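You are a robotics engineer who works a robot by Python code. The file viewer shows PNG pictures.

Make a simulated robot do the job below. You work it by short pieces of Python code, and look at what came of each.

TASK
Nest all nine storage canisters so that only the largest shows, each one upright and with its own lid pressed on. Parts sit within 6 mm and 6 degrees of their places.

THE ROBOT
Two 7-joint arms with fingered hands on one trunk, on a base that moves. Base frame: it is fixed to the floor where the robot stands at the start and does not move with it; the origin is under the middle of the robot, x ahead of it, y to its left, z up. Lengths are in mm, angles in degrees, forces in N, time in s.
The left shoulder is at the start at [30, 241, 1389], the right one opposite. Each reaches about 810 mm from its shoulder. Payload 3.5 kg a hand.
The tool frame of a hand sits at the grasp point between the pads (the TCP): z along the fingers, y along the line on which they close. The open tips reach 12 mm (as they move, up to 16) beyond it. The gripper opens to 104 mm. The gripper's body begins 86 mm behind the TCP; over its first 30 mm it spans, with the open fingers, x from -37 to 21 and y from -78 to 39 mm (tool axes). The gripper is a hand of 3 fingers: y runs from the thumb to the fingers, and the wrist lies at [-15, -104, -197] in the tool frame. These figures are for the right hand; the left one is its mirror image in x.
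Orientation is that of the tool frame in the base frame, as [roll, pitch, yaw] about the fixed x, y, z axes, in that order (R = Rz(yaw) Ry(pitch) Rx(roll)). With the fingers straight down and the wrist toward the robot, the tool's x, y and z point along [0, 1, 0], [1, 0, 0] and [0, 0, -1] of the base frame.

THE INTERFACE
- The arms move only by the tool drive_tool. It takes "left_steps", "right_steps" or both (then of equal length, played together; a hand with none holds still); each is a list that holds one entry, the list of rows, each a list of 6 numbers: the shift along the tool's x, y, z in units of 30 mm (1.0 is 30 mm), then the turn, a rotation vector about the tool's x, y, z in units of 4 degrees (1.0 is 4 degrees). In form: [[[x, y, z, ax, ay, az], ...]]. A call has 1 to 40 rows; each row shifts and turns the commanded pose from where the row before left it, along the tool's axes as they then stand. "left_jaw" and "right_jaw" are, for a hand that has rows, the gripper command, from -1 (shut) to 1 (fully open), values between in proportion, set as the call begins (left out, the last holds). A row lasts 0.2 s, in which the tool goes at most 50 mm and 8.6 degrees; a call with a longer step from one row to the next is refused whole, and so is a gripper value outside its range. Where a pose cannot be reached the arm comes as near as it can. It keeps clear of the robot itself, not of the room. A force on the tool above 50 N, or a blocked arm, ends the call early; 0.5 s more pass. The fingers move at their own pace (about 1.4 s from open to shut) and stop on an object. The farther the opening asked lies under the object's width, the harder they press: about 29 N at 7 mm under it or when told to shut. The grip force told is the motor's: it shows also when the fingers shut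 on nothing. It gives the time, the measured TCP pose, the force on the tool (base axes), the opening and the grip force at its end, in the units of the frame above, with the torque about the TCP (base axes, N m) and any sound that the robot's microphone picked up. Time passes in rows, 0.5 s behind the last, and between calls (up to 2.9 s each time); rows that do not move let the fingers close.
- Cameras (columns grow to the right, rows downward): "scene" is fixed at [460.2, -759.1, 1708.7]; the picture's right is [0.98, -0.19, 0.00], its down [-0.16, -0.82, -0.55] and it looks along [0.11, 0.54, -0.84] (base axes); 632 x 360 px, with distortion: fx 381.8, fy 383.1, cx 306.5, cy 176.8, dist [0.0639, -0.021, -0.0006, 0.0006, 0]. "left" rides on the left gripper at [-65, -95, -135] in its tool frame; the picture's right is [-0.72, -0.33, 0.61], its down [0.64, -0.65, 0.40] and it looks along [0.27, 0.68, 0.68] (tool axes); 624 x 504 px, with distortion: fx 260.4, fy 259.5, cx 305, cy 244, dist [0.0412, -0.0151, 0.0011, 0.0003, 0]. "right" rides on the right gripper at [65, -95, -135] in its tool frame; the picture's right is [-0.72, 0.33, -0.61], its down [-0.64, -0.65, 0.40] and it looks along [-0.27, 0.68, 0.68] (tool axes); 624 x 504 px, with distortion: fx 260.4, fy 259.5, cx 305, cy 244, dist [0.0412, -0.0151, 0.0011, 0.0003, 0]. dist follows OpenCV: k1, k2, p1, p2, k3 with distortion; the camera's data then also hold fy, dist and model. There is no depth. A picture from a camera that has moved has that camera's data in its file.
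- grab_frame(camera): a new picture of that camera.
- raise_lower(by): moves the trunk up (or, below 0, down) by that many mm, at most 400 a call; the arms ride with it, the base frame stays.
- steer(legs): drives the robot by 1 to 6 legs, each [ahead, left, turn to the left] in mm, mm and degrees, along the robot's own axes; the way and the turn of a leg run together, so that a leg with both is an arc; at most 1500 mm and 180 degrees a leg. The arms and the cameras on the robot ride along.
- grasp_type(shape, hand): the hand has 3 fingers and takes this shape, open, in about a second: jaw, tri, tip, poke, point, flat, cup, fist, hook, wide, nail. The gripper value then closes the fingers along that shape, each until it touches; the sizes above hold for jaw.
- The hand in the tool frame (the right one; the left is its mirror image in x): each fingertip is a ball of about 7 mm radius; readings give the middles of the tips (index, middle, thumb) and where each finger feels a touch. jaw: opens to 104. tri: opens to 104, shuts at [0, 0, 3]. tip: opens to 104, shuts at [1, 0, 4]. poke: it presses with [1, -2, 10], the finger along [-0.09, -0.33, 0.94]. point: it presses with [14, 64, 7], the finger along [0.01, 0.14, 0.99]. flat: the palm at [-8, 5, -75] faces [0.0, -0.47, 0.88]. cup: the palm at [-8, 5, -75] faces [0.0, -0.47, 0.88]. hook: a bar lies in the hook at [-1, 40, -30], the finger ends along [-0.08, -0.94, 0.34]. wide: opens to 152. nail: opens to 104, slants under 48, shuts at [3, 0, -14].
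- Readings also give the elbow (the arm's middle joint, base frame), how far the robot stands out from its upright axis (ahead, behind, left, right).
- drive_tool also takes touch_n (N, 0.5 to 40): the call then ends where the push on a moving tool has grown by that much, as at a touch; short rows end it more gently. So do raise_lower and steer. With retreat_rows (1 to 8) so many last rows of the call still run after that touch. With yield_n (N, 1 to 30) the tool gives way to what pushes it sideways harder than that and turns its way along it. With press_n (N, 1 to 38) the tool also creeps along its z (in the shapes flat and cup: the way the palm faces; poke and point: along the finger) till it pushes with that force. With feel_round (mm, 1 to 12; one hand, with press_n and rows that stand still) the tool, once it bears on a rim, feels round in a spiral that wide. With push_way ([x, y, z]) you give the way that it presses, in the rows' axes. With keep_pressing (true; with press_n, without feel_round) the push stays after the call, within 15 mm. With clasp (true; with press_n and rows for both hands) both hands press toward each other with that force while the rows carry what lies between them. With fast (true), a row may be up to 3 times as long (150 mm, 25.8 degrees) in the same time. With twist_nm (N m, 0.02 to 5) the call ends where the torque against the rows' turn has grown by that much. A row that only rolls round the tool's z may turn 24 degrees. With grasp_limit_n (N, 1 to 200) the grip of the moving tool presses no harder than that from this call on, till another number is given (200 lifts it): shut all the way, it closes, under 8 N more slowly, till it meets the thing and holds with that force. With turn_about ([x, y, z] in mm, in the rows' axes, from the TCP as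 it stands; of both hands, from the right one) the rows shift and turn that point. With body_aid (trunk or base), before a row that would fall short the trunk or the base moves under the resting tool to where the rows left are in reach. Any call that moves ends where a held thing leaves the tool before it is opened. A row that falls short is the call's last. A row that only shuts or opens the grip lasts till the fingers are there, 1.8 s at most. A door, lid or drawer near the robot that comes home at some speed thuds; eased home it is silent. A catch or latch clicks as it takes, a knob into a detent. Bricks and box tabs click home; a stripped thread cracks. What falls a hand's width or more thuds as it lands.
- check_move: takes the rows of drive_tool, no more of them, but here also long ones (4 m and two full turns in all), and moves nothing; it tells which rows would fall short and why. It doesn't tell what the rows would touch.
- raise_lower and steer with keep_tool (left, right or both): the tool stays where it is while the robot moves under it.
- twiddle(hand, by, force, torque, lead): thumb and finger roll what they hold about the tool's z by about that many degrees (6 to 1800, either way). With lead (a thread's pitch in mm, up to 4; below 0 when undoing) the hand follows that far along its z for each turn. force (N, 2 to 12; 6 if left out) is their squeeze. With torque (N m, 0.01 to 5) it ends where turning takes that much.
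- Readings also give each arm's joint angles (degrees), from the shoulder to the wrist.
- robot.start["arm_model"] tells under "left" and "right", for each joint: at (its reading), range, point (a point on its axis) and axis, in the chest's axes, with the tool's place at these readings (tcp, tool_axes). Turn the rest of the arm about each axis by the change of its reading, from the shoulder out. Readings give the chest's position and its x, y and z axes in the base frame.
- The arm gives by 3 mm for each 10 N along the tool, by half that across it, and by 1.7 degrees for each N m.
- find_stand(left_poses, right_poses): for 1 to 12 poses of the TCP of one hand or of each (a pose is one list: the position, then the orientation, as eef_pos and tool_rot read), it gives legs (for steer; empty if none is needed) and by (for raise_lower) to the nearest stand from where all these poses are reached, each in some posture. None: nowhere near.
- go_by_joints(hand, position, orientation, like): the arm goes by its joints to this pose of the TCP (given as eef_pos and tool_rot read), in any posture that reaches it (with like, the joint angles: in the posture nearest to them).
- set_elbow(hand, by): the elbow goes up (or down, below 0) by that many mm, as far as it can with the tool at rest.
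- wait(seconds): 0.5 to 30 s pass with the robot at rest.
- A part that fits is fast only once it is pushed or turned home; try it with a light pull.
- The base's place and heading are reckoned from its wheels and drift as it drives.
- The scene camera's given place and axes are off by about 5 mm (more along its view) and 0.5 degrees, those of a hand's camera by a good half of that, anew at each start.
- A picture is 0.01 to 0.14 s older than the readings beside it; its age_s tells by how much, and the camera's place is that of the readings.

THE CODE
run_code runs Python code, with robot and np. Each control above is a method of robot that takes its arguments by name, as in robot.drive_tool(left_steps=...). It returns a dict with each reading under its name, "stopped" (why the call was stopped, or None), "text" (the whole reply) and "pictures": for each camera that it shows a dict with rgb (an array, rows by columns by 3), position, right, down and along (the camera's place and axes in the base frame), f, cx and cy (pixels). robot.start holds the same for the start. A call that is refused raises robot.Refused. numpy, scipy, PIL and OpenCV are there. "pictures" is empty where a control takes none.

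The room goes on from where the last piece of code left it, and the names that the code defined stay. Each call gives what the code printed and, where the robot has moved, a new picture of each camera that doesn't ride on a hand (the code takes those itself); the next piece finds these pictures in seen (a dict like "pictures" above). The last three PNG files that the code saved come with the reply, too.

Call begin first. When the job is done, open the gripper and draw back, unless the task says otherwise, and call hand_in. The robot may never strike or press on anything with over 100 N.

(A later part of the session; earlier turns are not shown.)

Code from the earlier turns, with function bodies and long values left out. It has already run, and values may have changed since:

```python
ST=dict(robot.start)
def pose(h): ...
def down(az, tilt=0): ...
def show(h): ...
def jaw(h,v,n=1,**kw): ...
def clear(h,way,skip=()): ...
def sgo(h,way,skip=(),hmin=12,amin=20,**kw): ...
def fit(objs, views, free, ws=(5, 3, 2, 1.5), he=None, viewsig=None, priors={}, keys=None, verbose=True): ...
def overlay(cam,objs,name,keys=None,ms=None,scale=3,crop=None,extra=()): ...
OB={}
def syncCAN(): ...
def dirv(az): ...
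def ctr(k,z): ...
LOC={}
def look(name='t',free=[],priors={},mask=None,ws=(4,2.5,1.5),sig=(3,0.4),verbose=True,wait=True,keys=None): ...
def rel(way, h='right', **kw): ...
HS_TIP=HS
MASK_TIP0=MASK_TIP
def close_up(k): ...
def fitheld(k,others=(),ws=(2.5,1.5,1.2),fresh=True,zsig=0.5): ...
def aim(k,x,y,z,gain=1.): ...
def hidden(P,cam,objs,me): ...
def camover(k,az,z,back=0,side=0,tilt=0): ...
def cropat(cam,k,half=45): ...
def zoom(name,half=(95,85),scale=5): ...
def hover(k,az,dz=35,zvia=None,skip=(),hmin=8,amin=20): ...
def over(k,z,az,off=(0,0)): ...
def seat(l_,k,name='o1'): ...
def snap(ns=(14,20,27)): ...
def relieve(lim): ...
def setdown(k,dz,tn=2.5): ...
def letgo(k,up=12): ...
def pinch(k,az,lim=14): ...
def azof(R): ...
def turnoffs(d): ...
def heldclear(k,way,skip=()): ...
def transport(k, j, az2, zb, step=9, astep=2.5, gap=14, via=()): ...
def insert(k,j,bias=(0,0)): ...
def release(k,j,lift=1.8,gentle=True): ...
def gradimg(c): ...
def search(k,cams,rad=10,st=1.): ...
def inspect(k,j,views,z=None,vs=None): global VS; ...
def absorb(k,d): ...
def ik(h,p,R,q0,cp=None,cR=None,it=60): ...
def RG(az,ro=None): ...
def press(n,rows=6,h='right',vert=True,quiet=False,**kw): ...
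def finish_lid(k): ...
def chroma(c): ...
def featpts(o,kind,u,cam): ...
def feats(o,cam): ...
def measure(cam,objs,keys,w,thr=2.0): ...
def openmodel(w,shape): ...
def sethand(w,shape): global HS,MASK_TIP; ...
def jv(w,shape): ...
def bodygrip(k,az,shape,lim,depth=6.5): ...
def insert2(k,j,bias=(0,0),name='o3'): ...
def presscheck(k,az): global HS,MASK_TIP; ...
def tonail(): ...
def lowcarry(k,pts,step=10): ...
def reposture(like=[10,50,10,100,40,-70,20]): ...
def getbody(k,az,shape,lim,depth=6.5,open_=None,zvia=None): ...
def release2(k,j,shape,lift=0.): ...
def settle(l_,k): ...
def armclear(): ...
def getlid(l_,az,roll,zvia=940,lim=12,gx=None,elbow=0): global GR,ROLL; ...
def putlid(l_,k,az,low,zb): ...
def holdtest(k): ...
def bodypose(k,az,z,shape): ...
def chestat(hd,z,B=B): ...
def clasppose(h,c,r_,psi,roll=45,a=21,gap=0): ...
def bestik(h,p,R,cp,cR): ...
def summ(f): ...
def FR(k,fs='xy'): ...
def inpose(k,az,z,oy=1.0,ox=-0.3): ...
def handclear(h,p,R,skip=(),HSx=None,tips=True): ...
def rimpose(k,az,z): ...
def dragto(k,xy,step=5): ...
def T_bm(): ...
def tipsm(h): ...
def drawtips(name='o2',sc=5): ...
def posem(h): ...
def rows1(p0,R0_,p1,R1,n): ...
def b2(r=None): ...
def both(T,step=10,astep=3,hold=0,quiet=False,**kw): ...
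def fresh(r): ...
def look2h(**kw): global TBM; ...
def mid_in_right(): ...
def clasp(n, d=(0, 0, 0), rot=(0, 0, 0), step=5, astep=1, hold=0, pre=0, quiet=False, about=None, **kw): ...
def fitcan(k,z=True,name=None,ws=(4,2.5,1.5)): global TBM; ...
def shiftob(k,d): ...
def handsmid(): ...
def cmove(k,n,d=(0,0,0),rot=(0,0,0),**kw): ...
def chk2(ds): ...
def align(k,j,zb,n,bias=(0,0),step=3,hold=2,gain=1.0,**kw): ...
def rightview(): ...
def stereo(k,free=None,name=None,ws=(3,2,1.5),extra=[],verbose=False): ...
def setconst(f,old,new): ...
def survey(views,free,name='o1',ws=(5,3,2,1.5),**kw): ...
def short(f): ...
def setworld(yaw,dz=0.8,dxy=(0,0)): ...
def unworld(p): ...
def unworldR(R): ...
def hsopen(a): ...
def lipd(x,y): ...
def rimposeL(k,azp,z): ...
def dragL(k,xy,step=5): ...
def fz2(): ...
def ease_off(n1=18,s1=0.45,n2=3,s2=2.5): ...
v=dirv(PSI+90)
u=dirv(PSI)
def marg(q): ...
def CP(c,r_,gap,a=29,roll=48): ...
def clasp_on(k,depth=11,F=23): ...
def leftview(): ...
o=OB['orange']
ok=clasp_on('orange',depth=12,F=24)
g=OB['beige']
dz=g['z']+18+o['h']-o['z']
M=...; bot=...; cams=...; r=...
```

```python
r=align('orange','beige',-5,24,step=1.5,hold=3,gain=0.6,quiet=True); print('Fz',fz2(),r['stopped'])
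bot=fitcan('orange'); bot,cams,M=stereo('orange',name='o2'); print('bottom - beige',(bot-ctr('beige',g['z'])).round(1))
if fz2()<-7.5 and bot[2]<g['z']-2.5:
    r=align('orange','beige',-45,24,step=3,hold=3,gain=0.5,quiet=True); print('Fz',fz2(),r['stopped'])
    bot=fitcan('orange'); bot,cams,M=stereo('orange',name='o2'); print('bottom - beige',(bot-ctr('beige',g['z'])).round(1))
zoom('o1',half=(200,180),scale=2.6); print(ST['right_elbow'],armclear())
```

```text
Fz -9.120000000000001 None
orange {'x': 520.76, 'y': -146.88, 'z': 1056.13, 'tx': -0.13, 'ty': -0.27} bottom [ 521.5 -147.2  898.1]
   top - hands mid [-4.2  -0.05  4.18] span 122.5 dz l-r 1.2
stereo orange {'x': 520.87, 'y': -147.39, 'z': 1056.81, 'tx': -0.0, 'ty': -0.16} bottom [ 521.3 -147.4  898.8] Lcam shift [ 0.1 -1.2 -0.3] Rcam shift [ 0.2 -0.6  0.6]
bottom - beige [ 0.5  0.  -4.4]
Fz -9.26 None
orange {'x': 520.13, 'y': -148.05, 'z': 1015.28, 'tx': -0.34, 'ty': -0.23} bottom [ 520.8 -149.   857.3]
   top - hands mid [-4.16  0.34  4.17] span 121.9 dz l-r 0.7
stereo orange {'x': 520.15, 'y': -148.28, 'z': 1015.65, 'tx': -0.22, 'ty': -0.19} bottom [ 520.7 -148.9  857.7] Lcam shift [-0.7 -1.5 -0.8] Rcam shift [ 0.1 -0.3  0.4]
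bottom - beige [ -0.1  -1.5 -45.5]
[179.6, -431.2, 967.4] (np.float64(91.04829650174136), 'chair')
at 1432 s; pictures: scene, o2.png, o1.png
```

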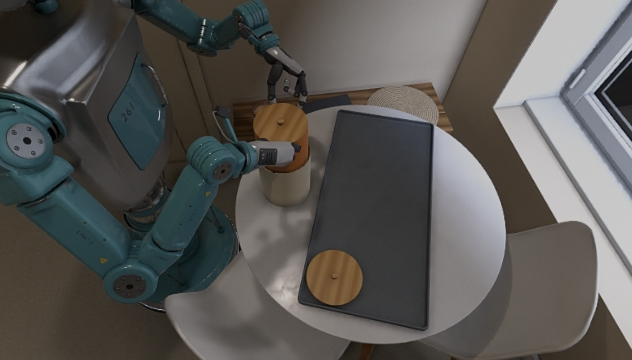

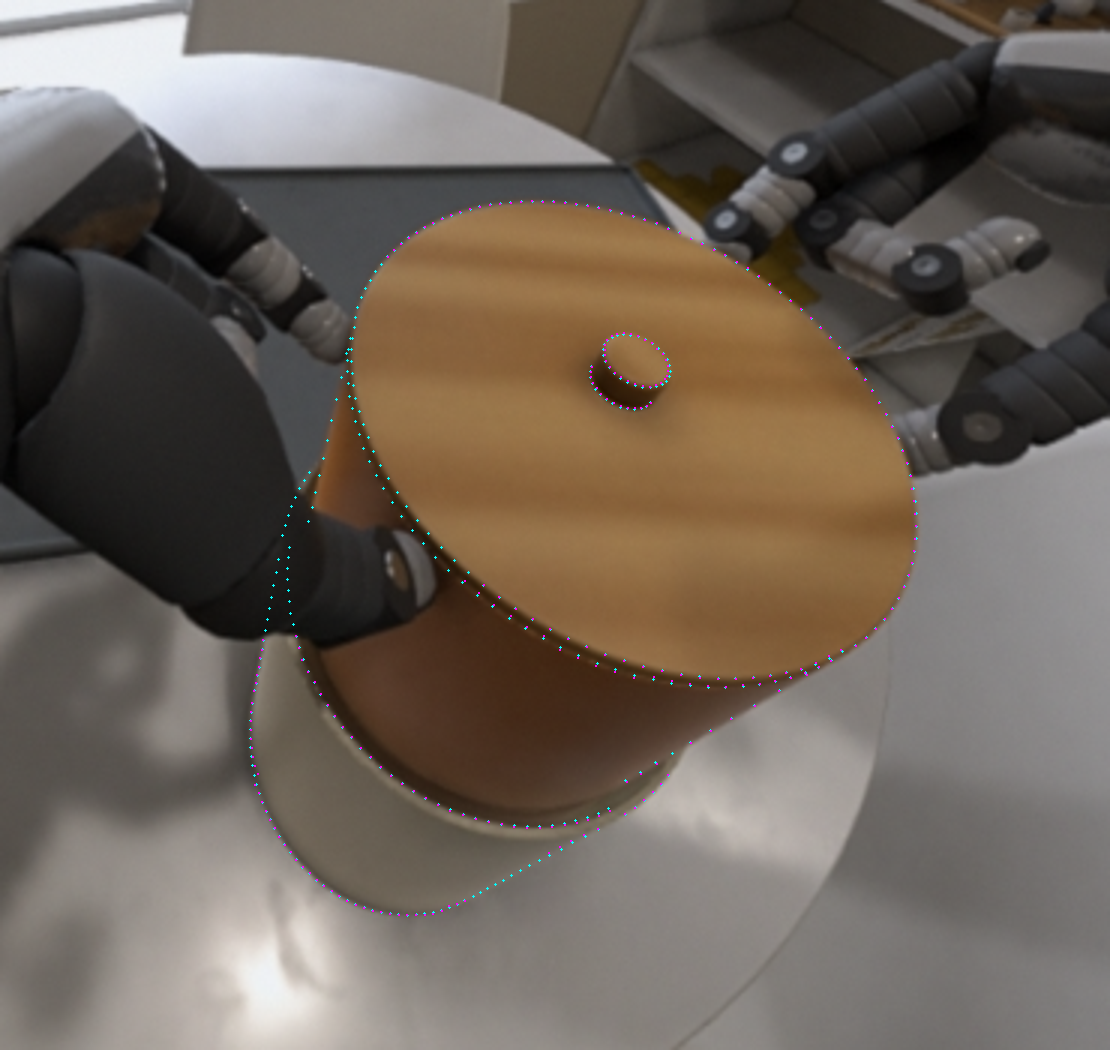

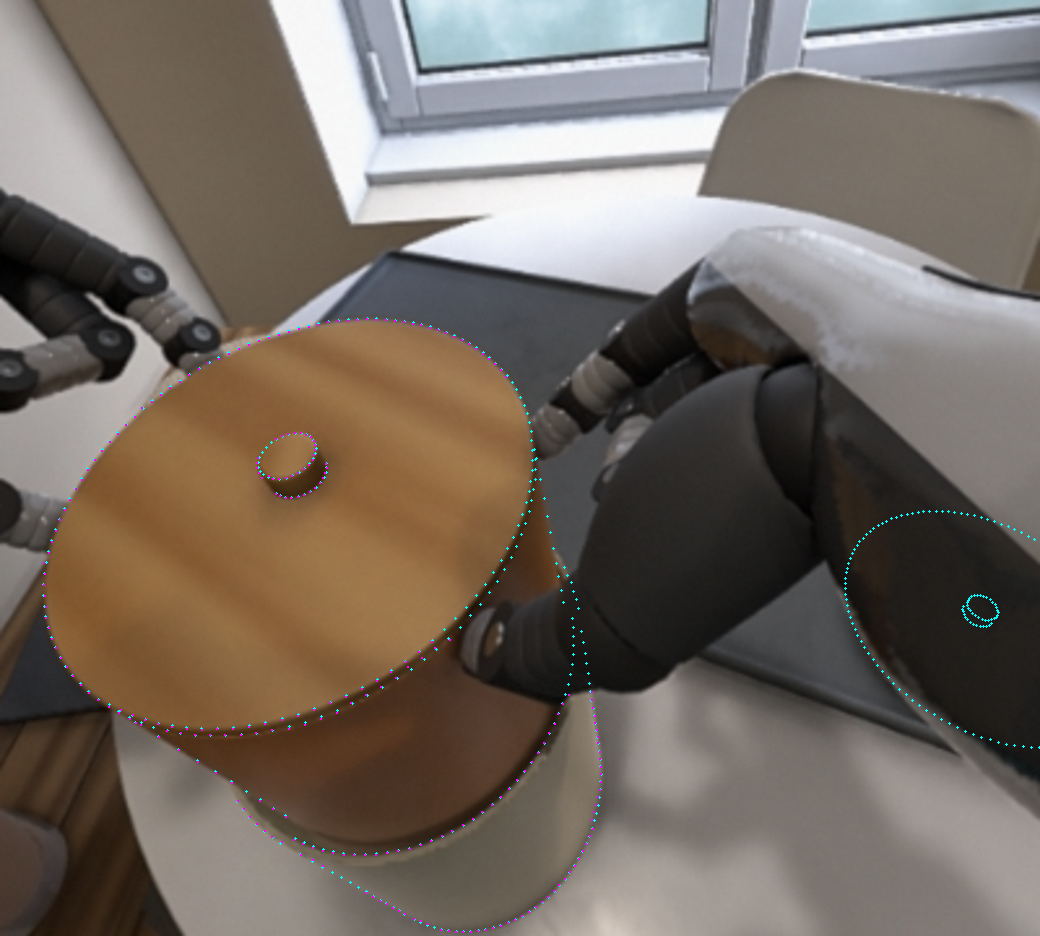

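```python
BI=(0.5,-0.4); H=158
o.update(inside='beige',only=('top','seam','ktop','kbot'))
for top,F,st in ((70,24,4),(34,22,3),(25,17,1.5)):
    r=align('orange','beige',-H+top,F,bias=BI,step=st,hold=3,gain=0.5,quiet=True); print('Fz',round(fz2(),1),r['stopped'],armclear())
    bot=fitcan('orange',name='o1'); bot,cams,M=stereo('orange',name='o2'); print('top - beige',(ctr('orange',o['z'])-ctr('beige',g['z'])).round(1))
    if r['stopped'] or fz2()>-7 or np.hypot(o['x']-g['x'],o['y']-g['y'])>3 or armclear()[0]<25: break
b2()
```

```text
Fz -9.1 None (np.float64(82.67741425128511), 'chair')
orange {'x': 521.07, 'y': -147.37, 'z': 973.05, 'tx': 0.08, 'ty': -0.44} bottom [ 522.3 -147.2  815.1]
   top - hands mid [-4.66  0.61  4.45] span 121.6 dz l-r 0.6
stereo orange {'x': 521.01, 'y': -147.45, 'z': 973.33, 'tx': 0.15, 'ty': -0.4} bottom [ 522.1 -147.   815.3] Lcam shift [ 0.  -0.2  0.7] Rcam shift [-0.  -0.1  0.3]
top - beige [ 0.2 -0.1 70.1]
Fz -9.0 None (np.float64(80.58201807581426), 'chair')
orange {'x': 521.58, 'y': -148.14, 'z': 935.83, 'tx': 0.05, 'ty': -0.34} bottom [ 522.5 -148.   777.8]
   top - hands mid [-4.32  1.1   3.52] span 120.9 dz l-r 2.0
stereo orange {'x': 521.5, 'y': -148.17, 'z': 935.78, 'tx': 0.18, 'ty': -0.17} bottom [ 522.  -147.7  777.8] Lcam shift [-1.2  1.2 -1.4] Rcam shift [ 0.1  0.  -0.1]
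top - beige [ 0.7 -0.8 32.6]
Fz -9.2 None (np.float64(80.84900315665269), 'chair')
orange {'x': 520.28, 'y': -147.26, 'z': 929.08, 'tx': -0.54, 'ty': 0.26} bottom [ 519.6 -148.7  771.1]
   top - hands mid [-4.35  1.36  4.03] span 121.7 dz l-r 0.1
stereo orange {'x': 520.6, 'y': -147.36, 'z': 928.09, 'tx': -0.3, 'ty': 0.48} bottom [ 519.3 -148.2  770.1] Lcam shift [ 0.3  0.5 -1.2] Rcam shift [ 0.6 -0.1 -1. ]
top - beige [-0.2  0.  24.9]
  right p [ 508.  -207.2  925. ] rot [-172.5  -45.9   67.8] F [-5.63, -16.79, -4.85] T [-0.16, -0.02, -0.04] open 45.8 touch [[0.2, 33.3, 9.8], None, [-7.4, -30.5, 7.8]]
  left p [541.2 -90.1 925.1] rot [-172.    47.3   80.5] F [5.12, 16.28, -4.81] T [0.18, -0.06, 0.11] open 45.5 touch [[-0.5, 33.3, 11.2], None, [6.0, -30.1, 7.5]]
at 1443 s; pictures: scene, o1.png, o2.png
```

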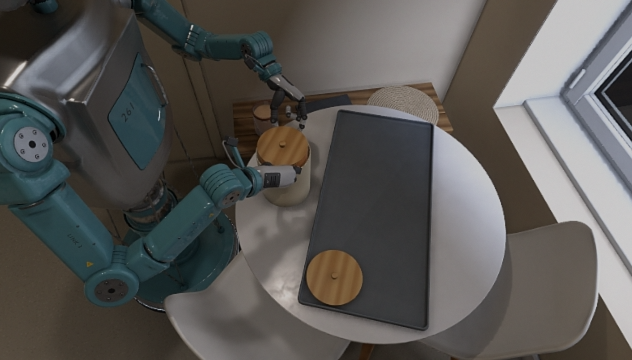

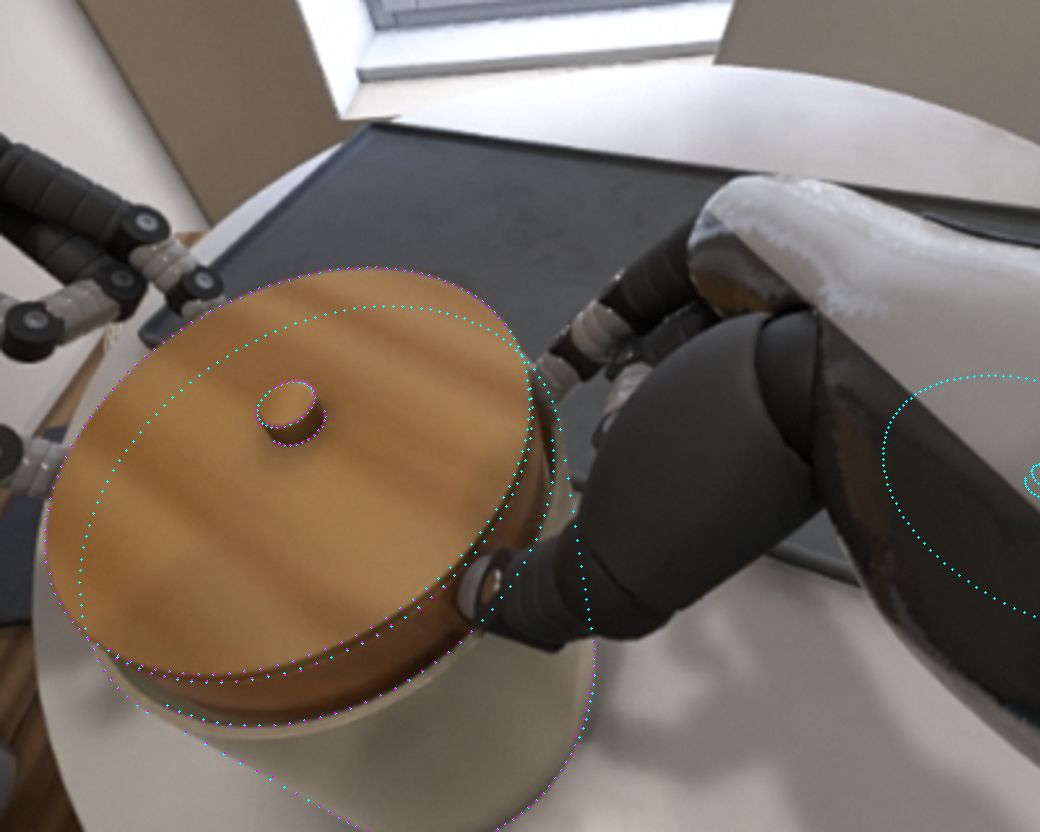

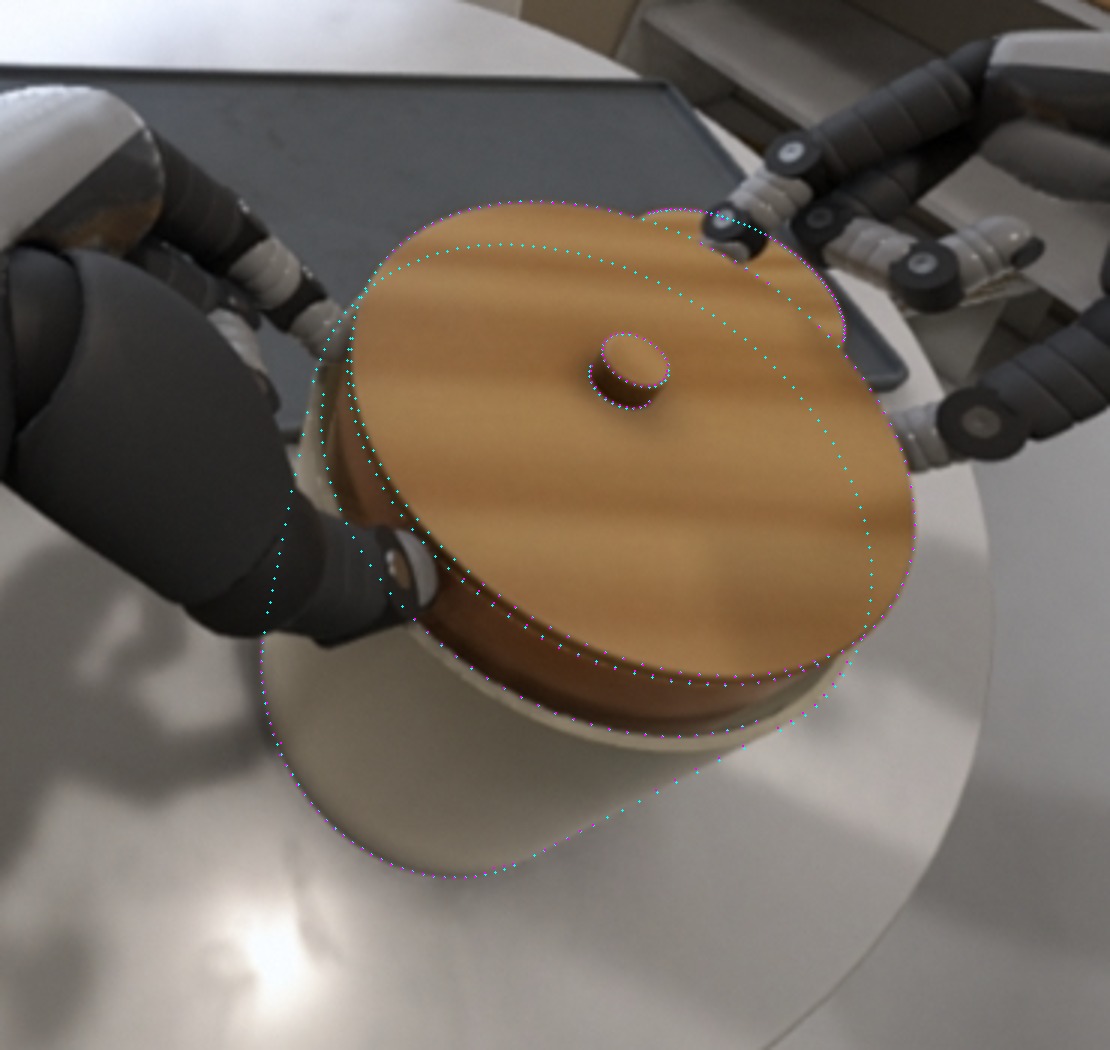

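```python
r=cmove('orange',15,d=(0.5,0,-3),step=0.75,hold=3); print('Fz',fz2())
r=ease_off(n1=26,s1=0.45,n2=3,s2=2.5)
o.update(x=g['x']+BI[0],y=g['y']+BI[1],z=g['z']-11.2,tx=0.,ty=0.,only=('top','ktop','kbot'))
look2h(); zoom('o1',half=(200,180),scale=2.6)
```

```text
right p [ 508.6 -207.5  921.7] rot [-172.7  -45.9   68.1] F [-4.45, -14.48, -4.34] T [-0.15, -0.01, -0.01] open 45.7 touch [[0.8, 32.0, 10.2], None, [-6.0, -30.3, 6.0]]
  left p [542.3 -88.7 920.6] rot [-172.1   47.6   80.3] F [4.3, 14.74, -4.29] T [0.12, -0.1, 0.06] open 45.9 touch [[-0.8, 33.3, 10.3], None, [5.6, -30.4, 8.4]]
  stopped: None []
Fz -8.629999999999999
  right p [ 507.  -205.7  924.3] rot [-172.3  -46.8   68.2] F [-0.1, 0.0, 0.2] T [0.01, -0.02, -0.03] open 44.0 touch None
  left p [539.1 -91.  923.3] rot [-171.9   48.4   80. ] F [0.9, -0.1, -0.4] T [-0.01, -0.02, 0.0] open 41.2 touch None
  stopped: stopped in row 16 (left hand): the held thing left the tool; the commanded pose is now the measured one ['stopped in row 16 (left hand): the held thing left the tool; the commanded pose is now the measured one']
at 1449 s; pictures: scene, o1.png
```

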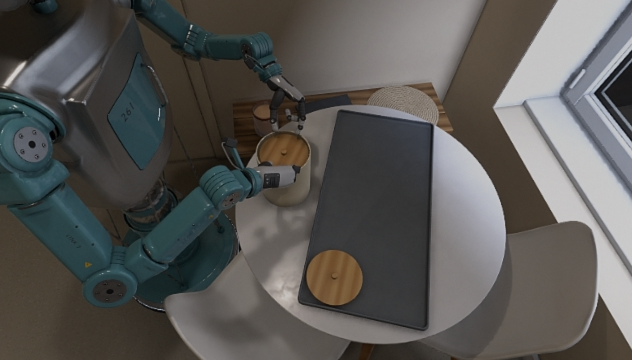

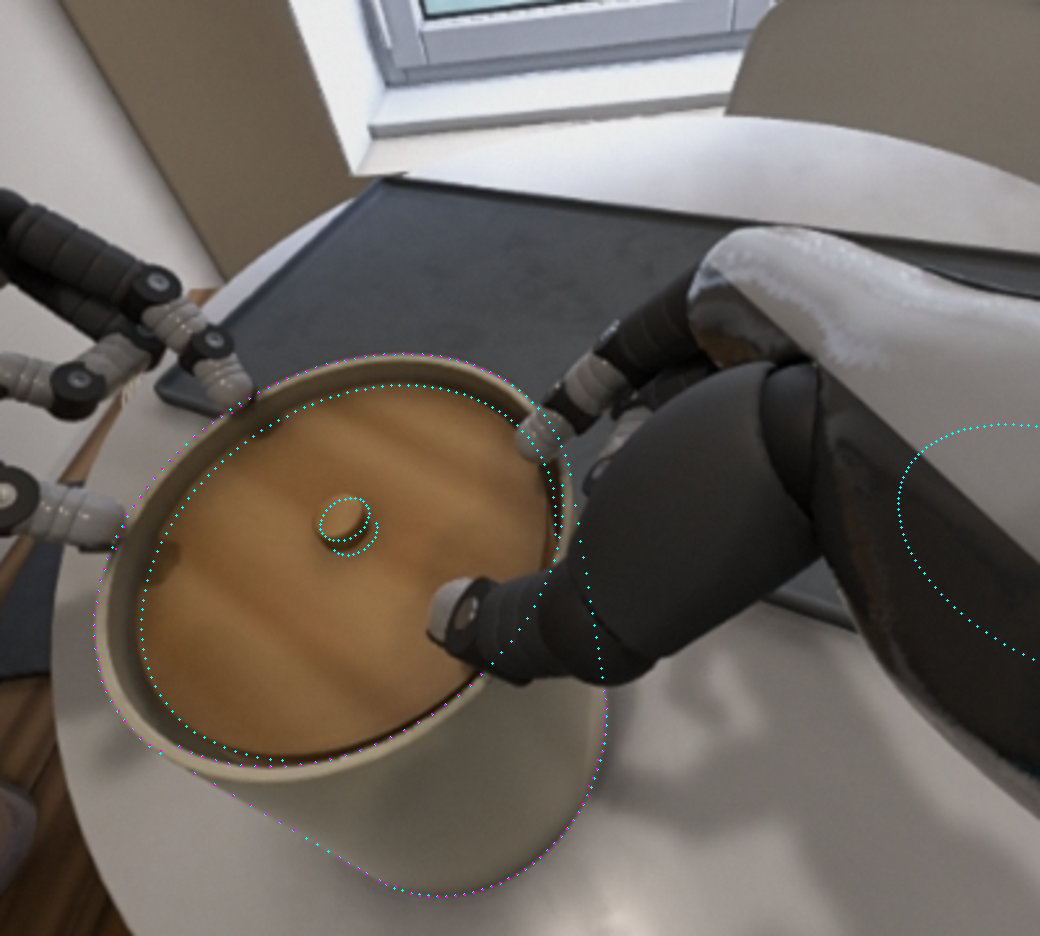

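```python
T={h:(posem(h)[0]+s_*20*v+[0,0,55]+10*u,posem(h)[1]) for h,s_ in (('right',-1),('left',1))}
r=both(T,step=8,quiet=True)
o.pop('held',None); o.update(x=g['x']+1.3,y=g['y']+1.5)
look2h(free=FR('orange',('x','y','z')),ws=(4,2.5,1.5),verbose=True)
bot,cams,M=stereo('orange',free=FR('orange',('x','y','z')),extra=FR('beige'),name='o2',ws=(2,1.5))
print('top - beige',(ctr('orange',o['z'])-ctr('beige',g['z'])).round(2),g['x'],g['y'])
bot,cams,M=stereo('orange',extra=FR('beige'),name='o2',ws=(2,1.5))
print('top - beige',(ctr('orange',o['z'])-ctr('beige',g['z'])).round(2)); o.update(tx=0.,ty=0.)
overlay(cams[0],OB,'o1',keys=['orange','beige'],ms=M[0],scale=4,crop=(120,200,400,460))
```

```text
n 286 med|r| 0.089 inl 0.98
tool in model [ 510.14 -226.89  978.13] [-172.47  -46.94   68.24] minus reading [-0.16  1.71  0.13] [0.04 0.   0.46]
stereo orange {'x': 522.72, 'y': -145.07, 'z': 892.01, 'tx': 0.0, 'ty': 0.0} bottom [ 522.7 -145.1  734. ] Lcam shift [-0.6 -1.5  1. ] Rcam shift [-0.  -0.1  0.1]
top - beige [  1.88   1.92 -11.19] 520.8340390565154 -146.99020505836862
stereo orange {'x': 522.69, 'y': -145.04, 'z': 892.01, 'tx': -0.02, 'ty': 0.22} bottom [ 522.1 -145.1  734. ] Lcam shift [-0.6 -1.4  1. ] Rcam shift [ 0.1 -0.   0.1]
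top - beige [  1.9    1.9  -11.19]
at 1451 s; pictures: scene, o2.png, o1.png
```

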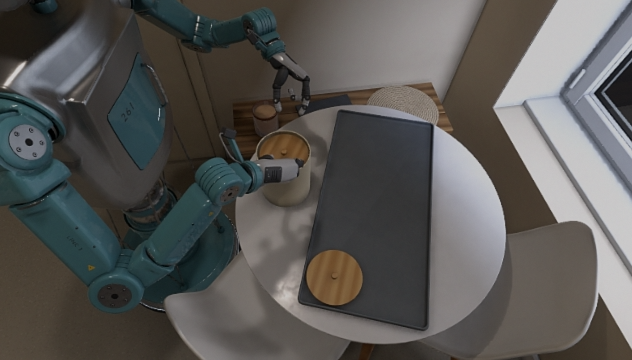

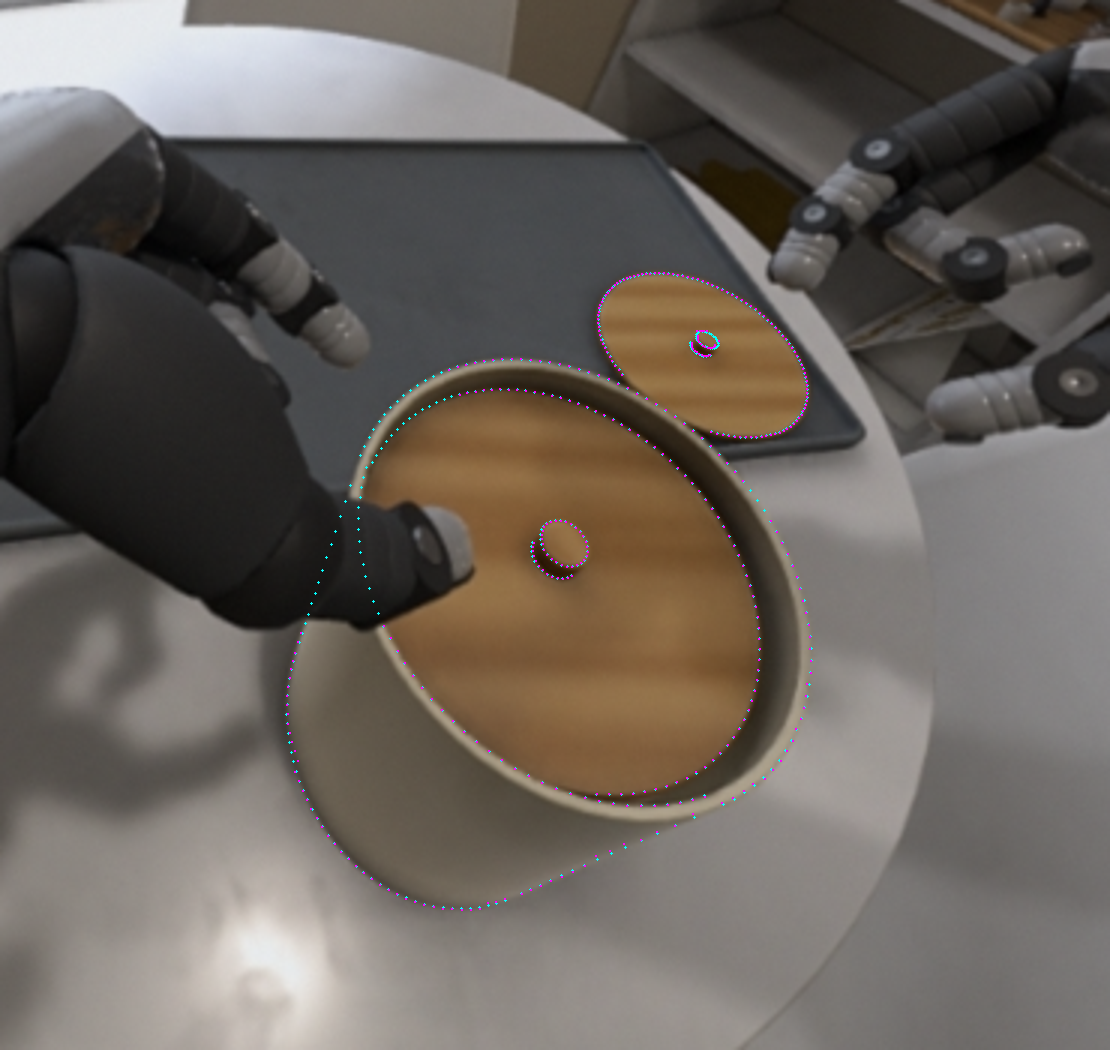

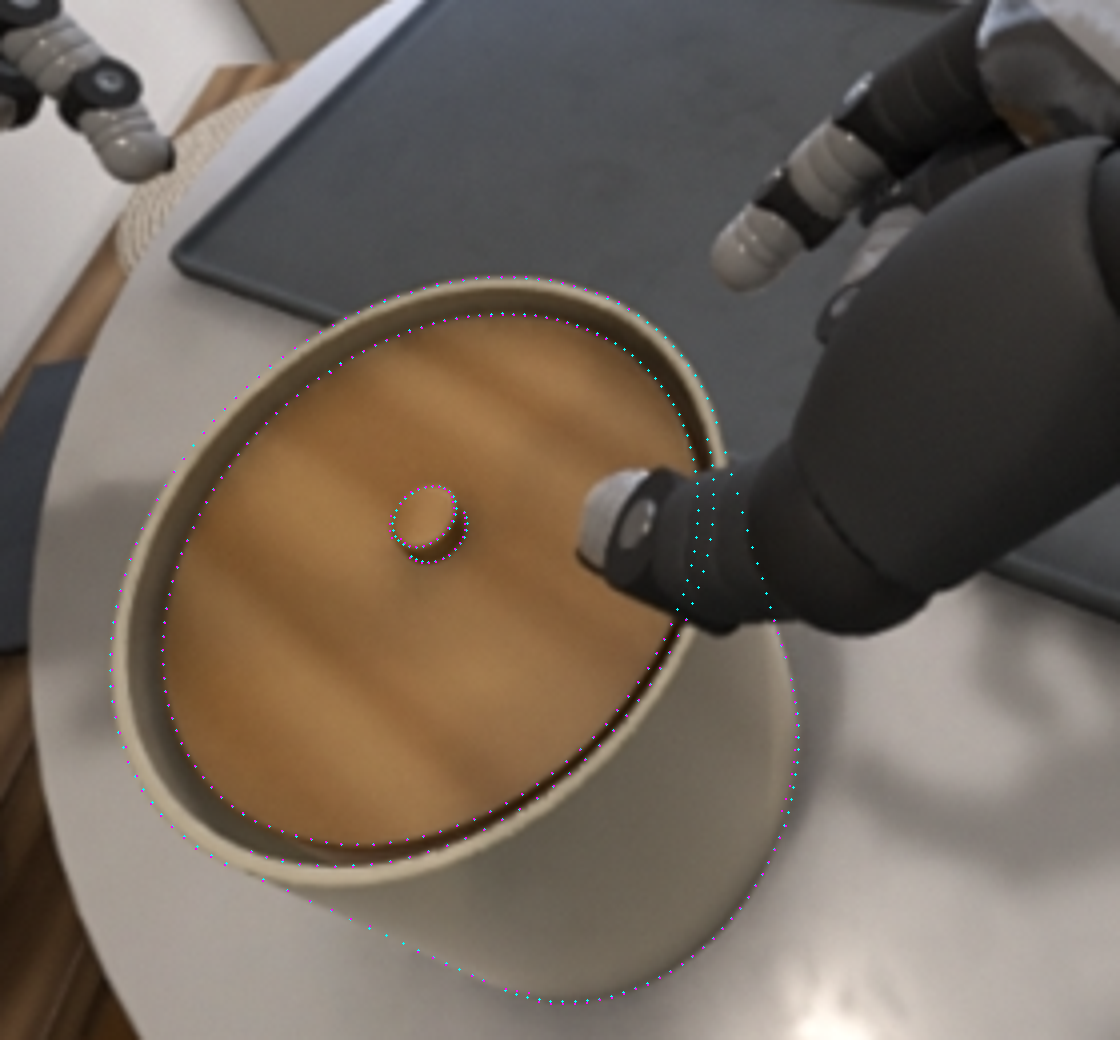

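```python
syncCAN()
p,R=pose('left')
r=sgo('left',[(p+[0,15,40],R),(np.array([560,150,1080.]),down(-16,10))],quiet=True); show('left')
fresh(robot.grasp_type(shape='tip',hand='right')); jaw('right',-1,n=2,grasp_limit_n=14); HS=HS_TIP; MASK_TIP=MASK_TIP0
AZ=50
def presspt(z,rr=36): return (ctr('orange',z)+rr*dirv(AZ),down(AZ))
p,R=pose('right')
w=[(p+[0,-10,20],R),(unworld(presspt(960)[0]),down(AZ))]
r=sgo('right',w,quiet=True,skip=('beige','orange')); show('right')
look(free=FR('orange',('x','y','z')),ws=(3,2,1.5),verbose=True)
print('top - beige',(ctr('orange',o['z'])-ctr('beige',g['z'])).round(2))
zoom('o1',half=(200,180),scale=2.6)
print(clear('right',[presspt(o['z']+11)],skip=('beige','orange')))
```

```text
NOT MOVED: every row is in reach
left fingertips at the last pose, as now bent (base frame): [[590.0, 142.0, 1080.0], [552.0, 162.0, 1125.0], [534.0, 158.0, 1071.0]] {'hand': (86, 'beige'), 'arm': (14, 'wall')} 0.0 [ 21.45  65.78   6.53 143.88  55.94 -90.98  44.99]
left t 1451.2 pos [554.2, -75.4, 978.3] rot [-172.1, 48.4, 79.4] F [0.0, 0.2, 0.2] T [0.02, -0.02, -0.03] open 41.3 grip 0.2 elbow [341.8, 279.5, 972.1] q [23.3, 30.4, -16.8, 121.6, 52.4, -69.6, 54.7] chest [118.3, -58.3, 1219.3] stop None
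right t 1459.8 pos [545.2, -119.7, 959.9] rot [-179.9, 0.2, 140.0] F [0.0, -0.1, -0.8] T [-0.01, -0.01, 0.02] open 0.0 grip 13.7 elbow [307.1, -397.1, 1055.5] q [61.2, 10.8, -56.4, 96.3, 53.7, -77.8, 0.8] chest [118.3, -58.2, 1219.4] stop None
n 249 med|r| 0.187 inl 0.9
tool in model [ 547.39 -117.23  958.11] [-179.35   -0.46  140.31] minus reading [ 2.19  2.57 -1.89] [-0.15  0.99  0.31]
top - beige [  4.56   2.08 -13.73]
({'hand': (150, 'table'), 'arm': (130, 'beige')}, np.float64(0.0), array([ 56.04,  10.82, -59.15,  91.54,  50.36, -70.57,  -2.99]))
at 1460 s; pictures: scene, o1.png
```

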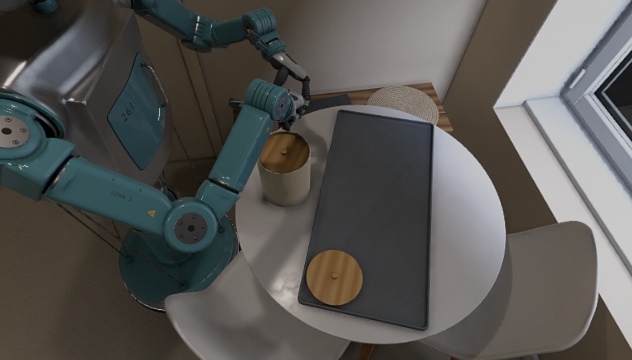

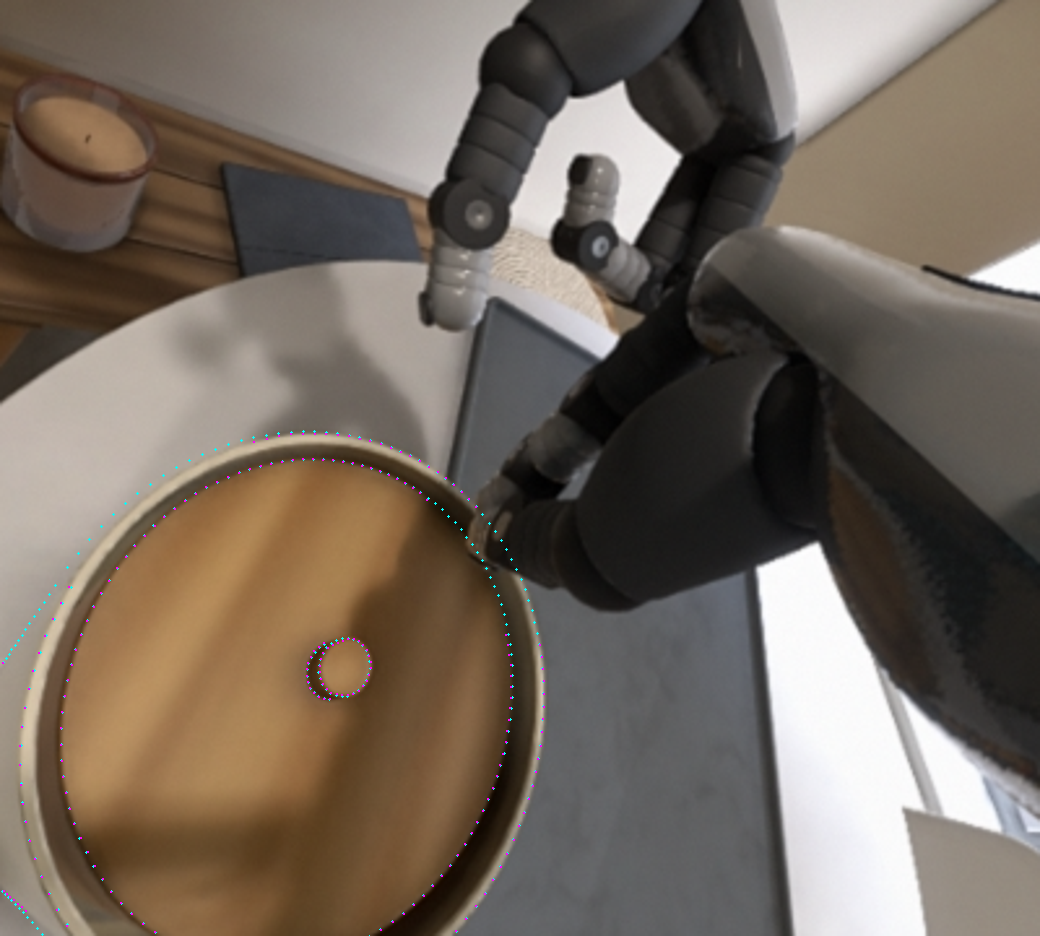

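```python
print(ST['left_contact_force'],ST.get('left_touch'),ST['right_contact_force'],ST.get('right_touch'),ST['left_eef_pos'])
p,R=pose('left')
w=[(p+70*v+[0,0,30]+20*u,R),(np.array([670,50,1060.]),down(-16,10))]
print(clear('left',w))
r=sgo('left',w,quiet=True); show('left')
short(feats); short(featpts)
```

```text
[0.4, 0.6, 0.5] None [-0.7, 0.3, -0.8] None [554.1, -75.4, 978.2]
({'hand': (81, 'beige'), 'arm': (114, 'wall')}, np.float64(0.0), array([ 54.09,  43.78, -30.47, 118.53,  37.04, -92.26,  40.56]))
left t 1463.2 pos [671.8, 51.1, 1060.2] rot [169.9, 0.2, 74.0] F [-0.4, -0.1, 0.4] T [0.0, 0.01, -0.02] open 41.3 grip 0.1 elbow [434.3, 306.7, 1080.6] q [53.9, 43.7, -30.1, 118.2, 37.1, -92.1, 40.2] chest [118.3, -58.4, 1219.4] stop None
feats : _feats;_ o, cam;call;store_ F;o;'type';subscr;'closed';compare_op bool(==);pop_jump_if_true to L1;o;'type';subscr;'lid';compare_op bool(==);pop_jump_if_false to L2;o;'h';subscr;2;compare_op bool(>);pop_jump_if_false to L2;np;attr array;cam;'position';subscr;call;store_ C;np;attr arctan2;C;1;subscr;o;'y';subscr;op -;C;0;subscr;o;'x';subscr;op -;call;store_ az;np;attr hypot;C;1;subscr;o;'y';subscr;op -;C;0;subscr;o;'x';subscr;op -;call;store_ D;int;np;attr clip;o;'r';subscr;3;op *;60;120;call;call;store_ n;np;attr linspace;0;2;np;attr pi;op *;n;False;('endpoint',);call_kw;store__ th, th;D;np;attr cos;_ th, az;op -;call;op *;o;'r';subscr;compare_op >;subscr;store_ near;len;near;call;pop_jump_if_false to L2;F;'topn';near;build_tuple;build_list;op +;store_ F;F;return_value
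featpts : kind;'topn';compare_op bool(==);pop_jump_if_false to L1;circ;_ o, o;'r';subscr;0.3;op -;o;'z';subscr;u;call;return_value;_featpts2;_ o, kind;_ u, cam;call;return_value
at 1463 s; pictures: scene
```

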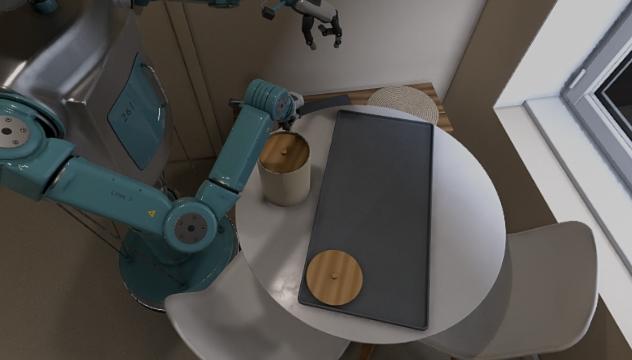

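```python
o.update(x=522.7,y=-145.05,z=892.0); g.update(x=520.8,y=-146.97)
VIEW=(ctr('beige',965)+10*dirv(AZ),down(AZ))
def offs(name=None,tilt=False,guess=None):
    if guess is not None: o['x'],o['y']=g['x']+guess[0],g['y']+guess[1]
    look(verbose=False,ws=(4,2.5,1.5),keys=['orange'])     # lock on the strong lid edges first
    c0=dict(LOC['cam'],cam='scene'); x0=(o['x'],o['y'])
    cams,M,x=fit(OB,[c0],FR('beige'),ws=(3,2,1.2),keys=['beige'],verbose=False)
    d=np.array([o['x']-g['x'],o['y']-g['y']])
    if name: overlay(c0,OB,name,keys=['orange','beige'],ms=M[0],scale=4,crop=(110,220,380,490))
    g.update(x=520.8,y=-146.97); o['x'],o['y']=g['x']+d[0],g['y']+d[1]
    look(verbose=False,ws=(2.5,1.5))
    print('offset',d.round(2),'tool-reading',(LOC['p']-pose('right')[0]).round(1)); return d
r=sgo('right',[(unworld(VIEW[0]),unworldR(VIEW[1]))],quiet=True,skip=('beige','orange'))
d0=offs('o1'); d0=offs('o1')
```

```text
offset [1.97 2.11] tool-reading [ 1.4  3.  -1.2]
offset [1.96 2.1 ] tool-reading [ 1.5  3.  -1.3]
at 1466 s; pictures: scene, o1.png
```

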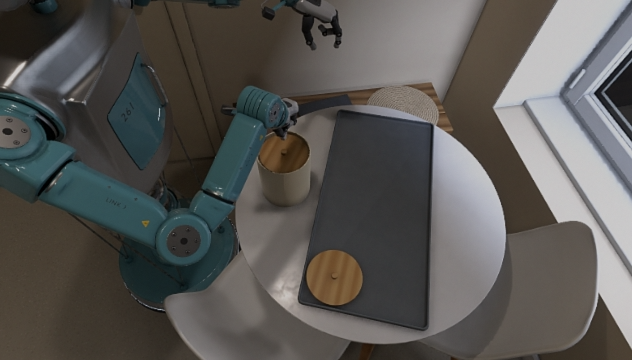

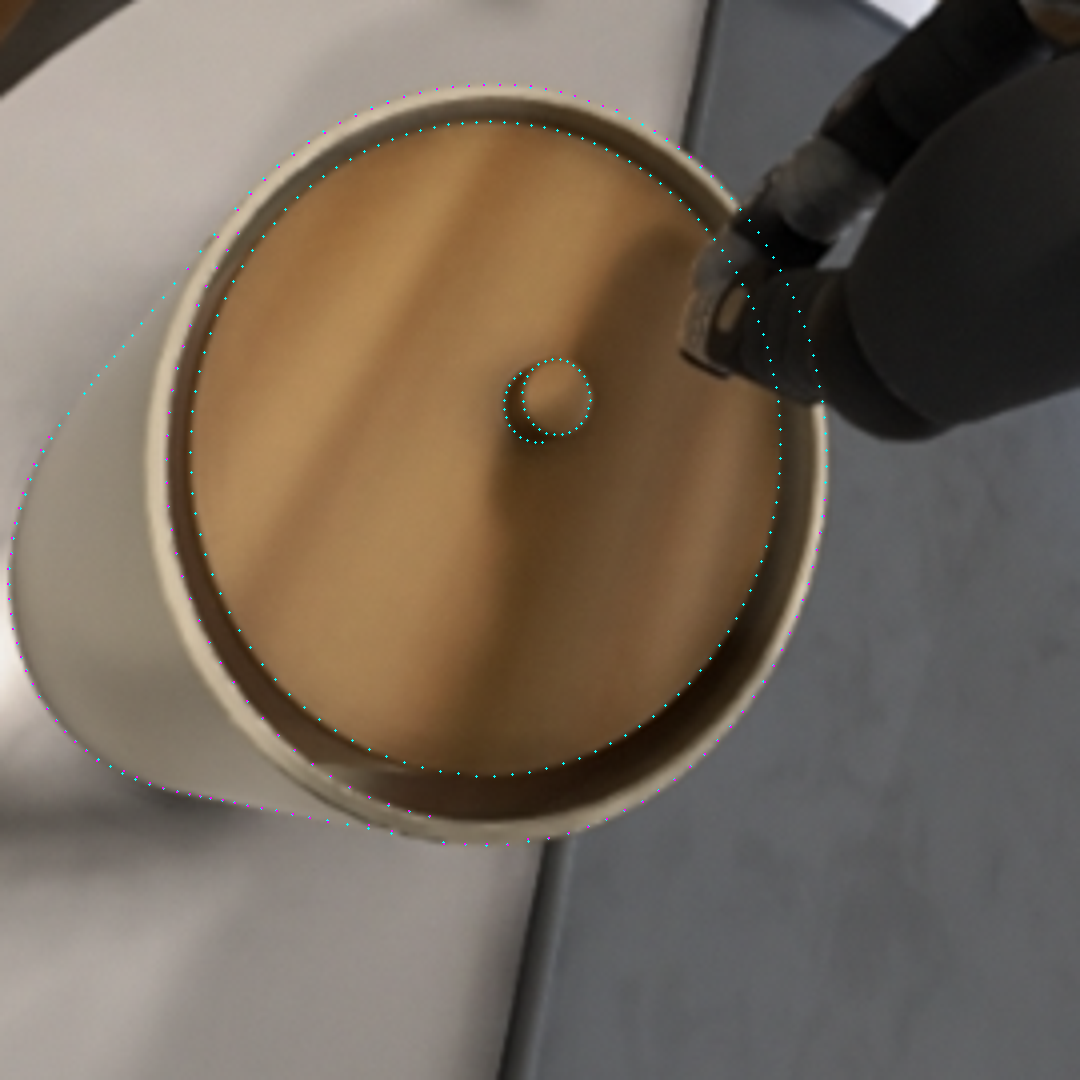

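```python
r=rel([presspt(o['z']+11.8+22)],step=8,quiet=True)
look(verbose=False,ws=(3,2,1.5))
r=rel([presspt(o['z']+11.8+5)],step=4,touch_n=2.5,quiet=True); print(r['stopped'])
if not r['stopped']:
    r=rel([presspt(o['z']+11.8-4)],step=1,touch_n=2.5); print(LOC['p'][2]-o['z'])
    r=press(14,rows=8)
    def draw(mm,n=14,st=0.5,hold=3):
        R=pose('right')[1]; k=int(round(abs(mm)/st)); d=R.T@(-dirv(AZ)*np.sign(mm)*st)/30
        r=robot.drive_tool(right_steps=[[[float(d[0]),float(d[1]),float(d[2]),0.,0.,0.]]*k+[[0.]*6]*hold],press_n=n,push_way=[float(x) for x in R.T@np.array([0,0,-1.])]); fresh(r)
        F=np.array(ST['right_mean force']); print('pos',ST['right_eef_pos'],'F along',round(F@dirv(AZ),2),'Fz',F[2],'touch',ST.get('right_touch'),r['stopped'],[l for l in r['text'].split('\n') if 'heard' in l]); return r
    draw(0,hold=4) 
    d1=offs('o1')
    draw(4)
    d2=offs('o2')
```

```text
None
t 1471.4 pos [548.8, -117.0, 904.4] F [-0.5, 0.0, 1.0] T [0.01, -0.03, 0.0] open 0.0 grip 14.1 tips [[2.2, 1.4, 4.2], [-9.2, -2.3, -58.8], [-0.9, -5.6, 2.5]] stop stopped in row 6 (right hand): the force on the tool changed by as much as was asked; the commanded pose now lies on the row's line, as far along as the tool got
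   > right joints allow a turn about the tool's z of: [90.0, -80.0]
   > stopped in row 6 (right hand): the force on the tool changed by as much as was asked; the commanded pose now lies on the row's line, as far along as the tool got
13.832768392277558
t 1473.3 pos [548.9, -116.7, 903.9] F [-1.0, -2.1, 15.1] T [-0.1, 0.11, -0.02] open 0.0 grip 14.3 tips [[2.2, 1.4, 4.2], [-9.2, -2.3, -58.8], [-1.8, -6.1, 1.7]] stop None
   > right_mean force: [-1.11, -1.68, 12.58]
   > right_touch: [-, -, [0.7, -5.7, 7.4]]
   > right joints allow a turn about the tool's z of: [100.0, -80.0]
pos [549.1, -116.6, 904.0] F along -2.0 Fz 13.6 touch [None, None, [0.6, -5.8, 7.5]] None []
offset [2.05 2.1 ] tool-reading [-2.5 -0.1  1.4]
pos [546.1, -119.7, 904.2] F along 3.77 Fz 14.05 touch None None []
offset [1.78 1.92] tool-reading [-0.6  2.   1. ]
at 1479 s; pictures: scene, o1.png, o2.png
```

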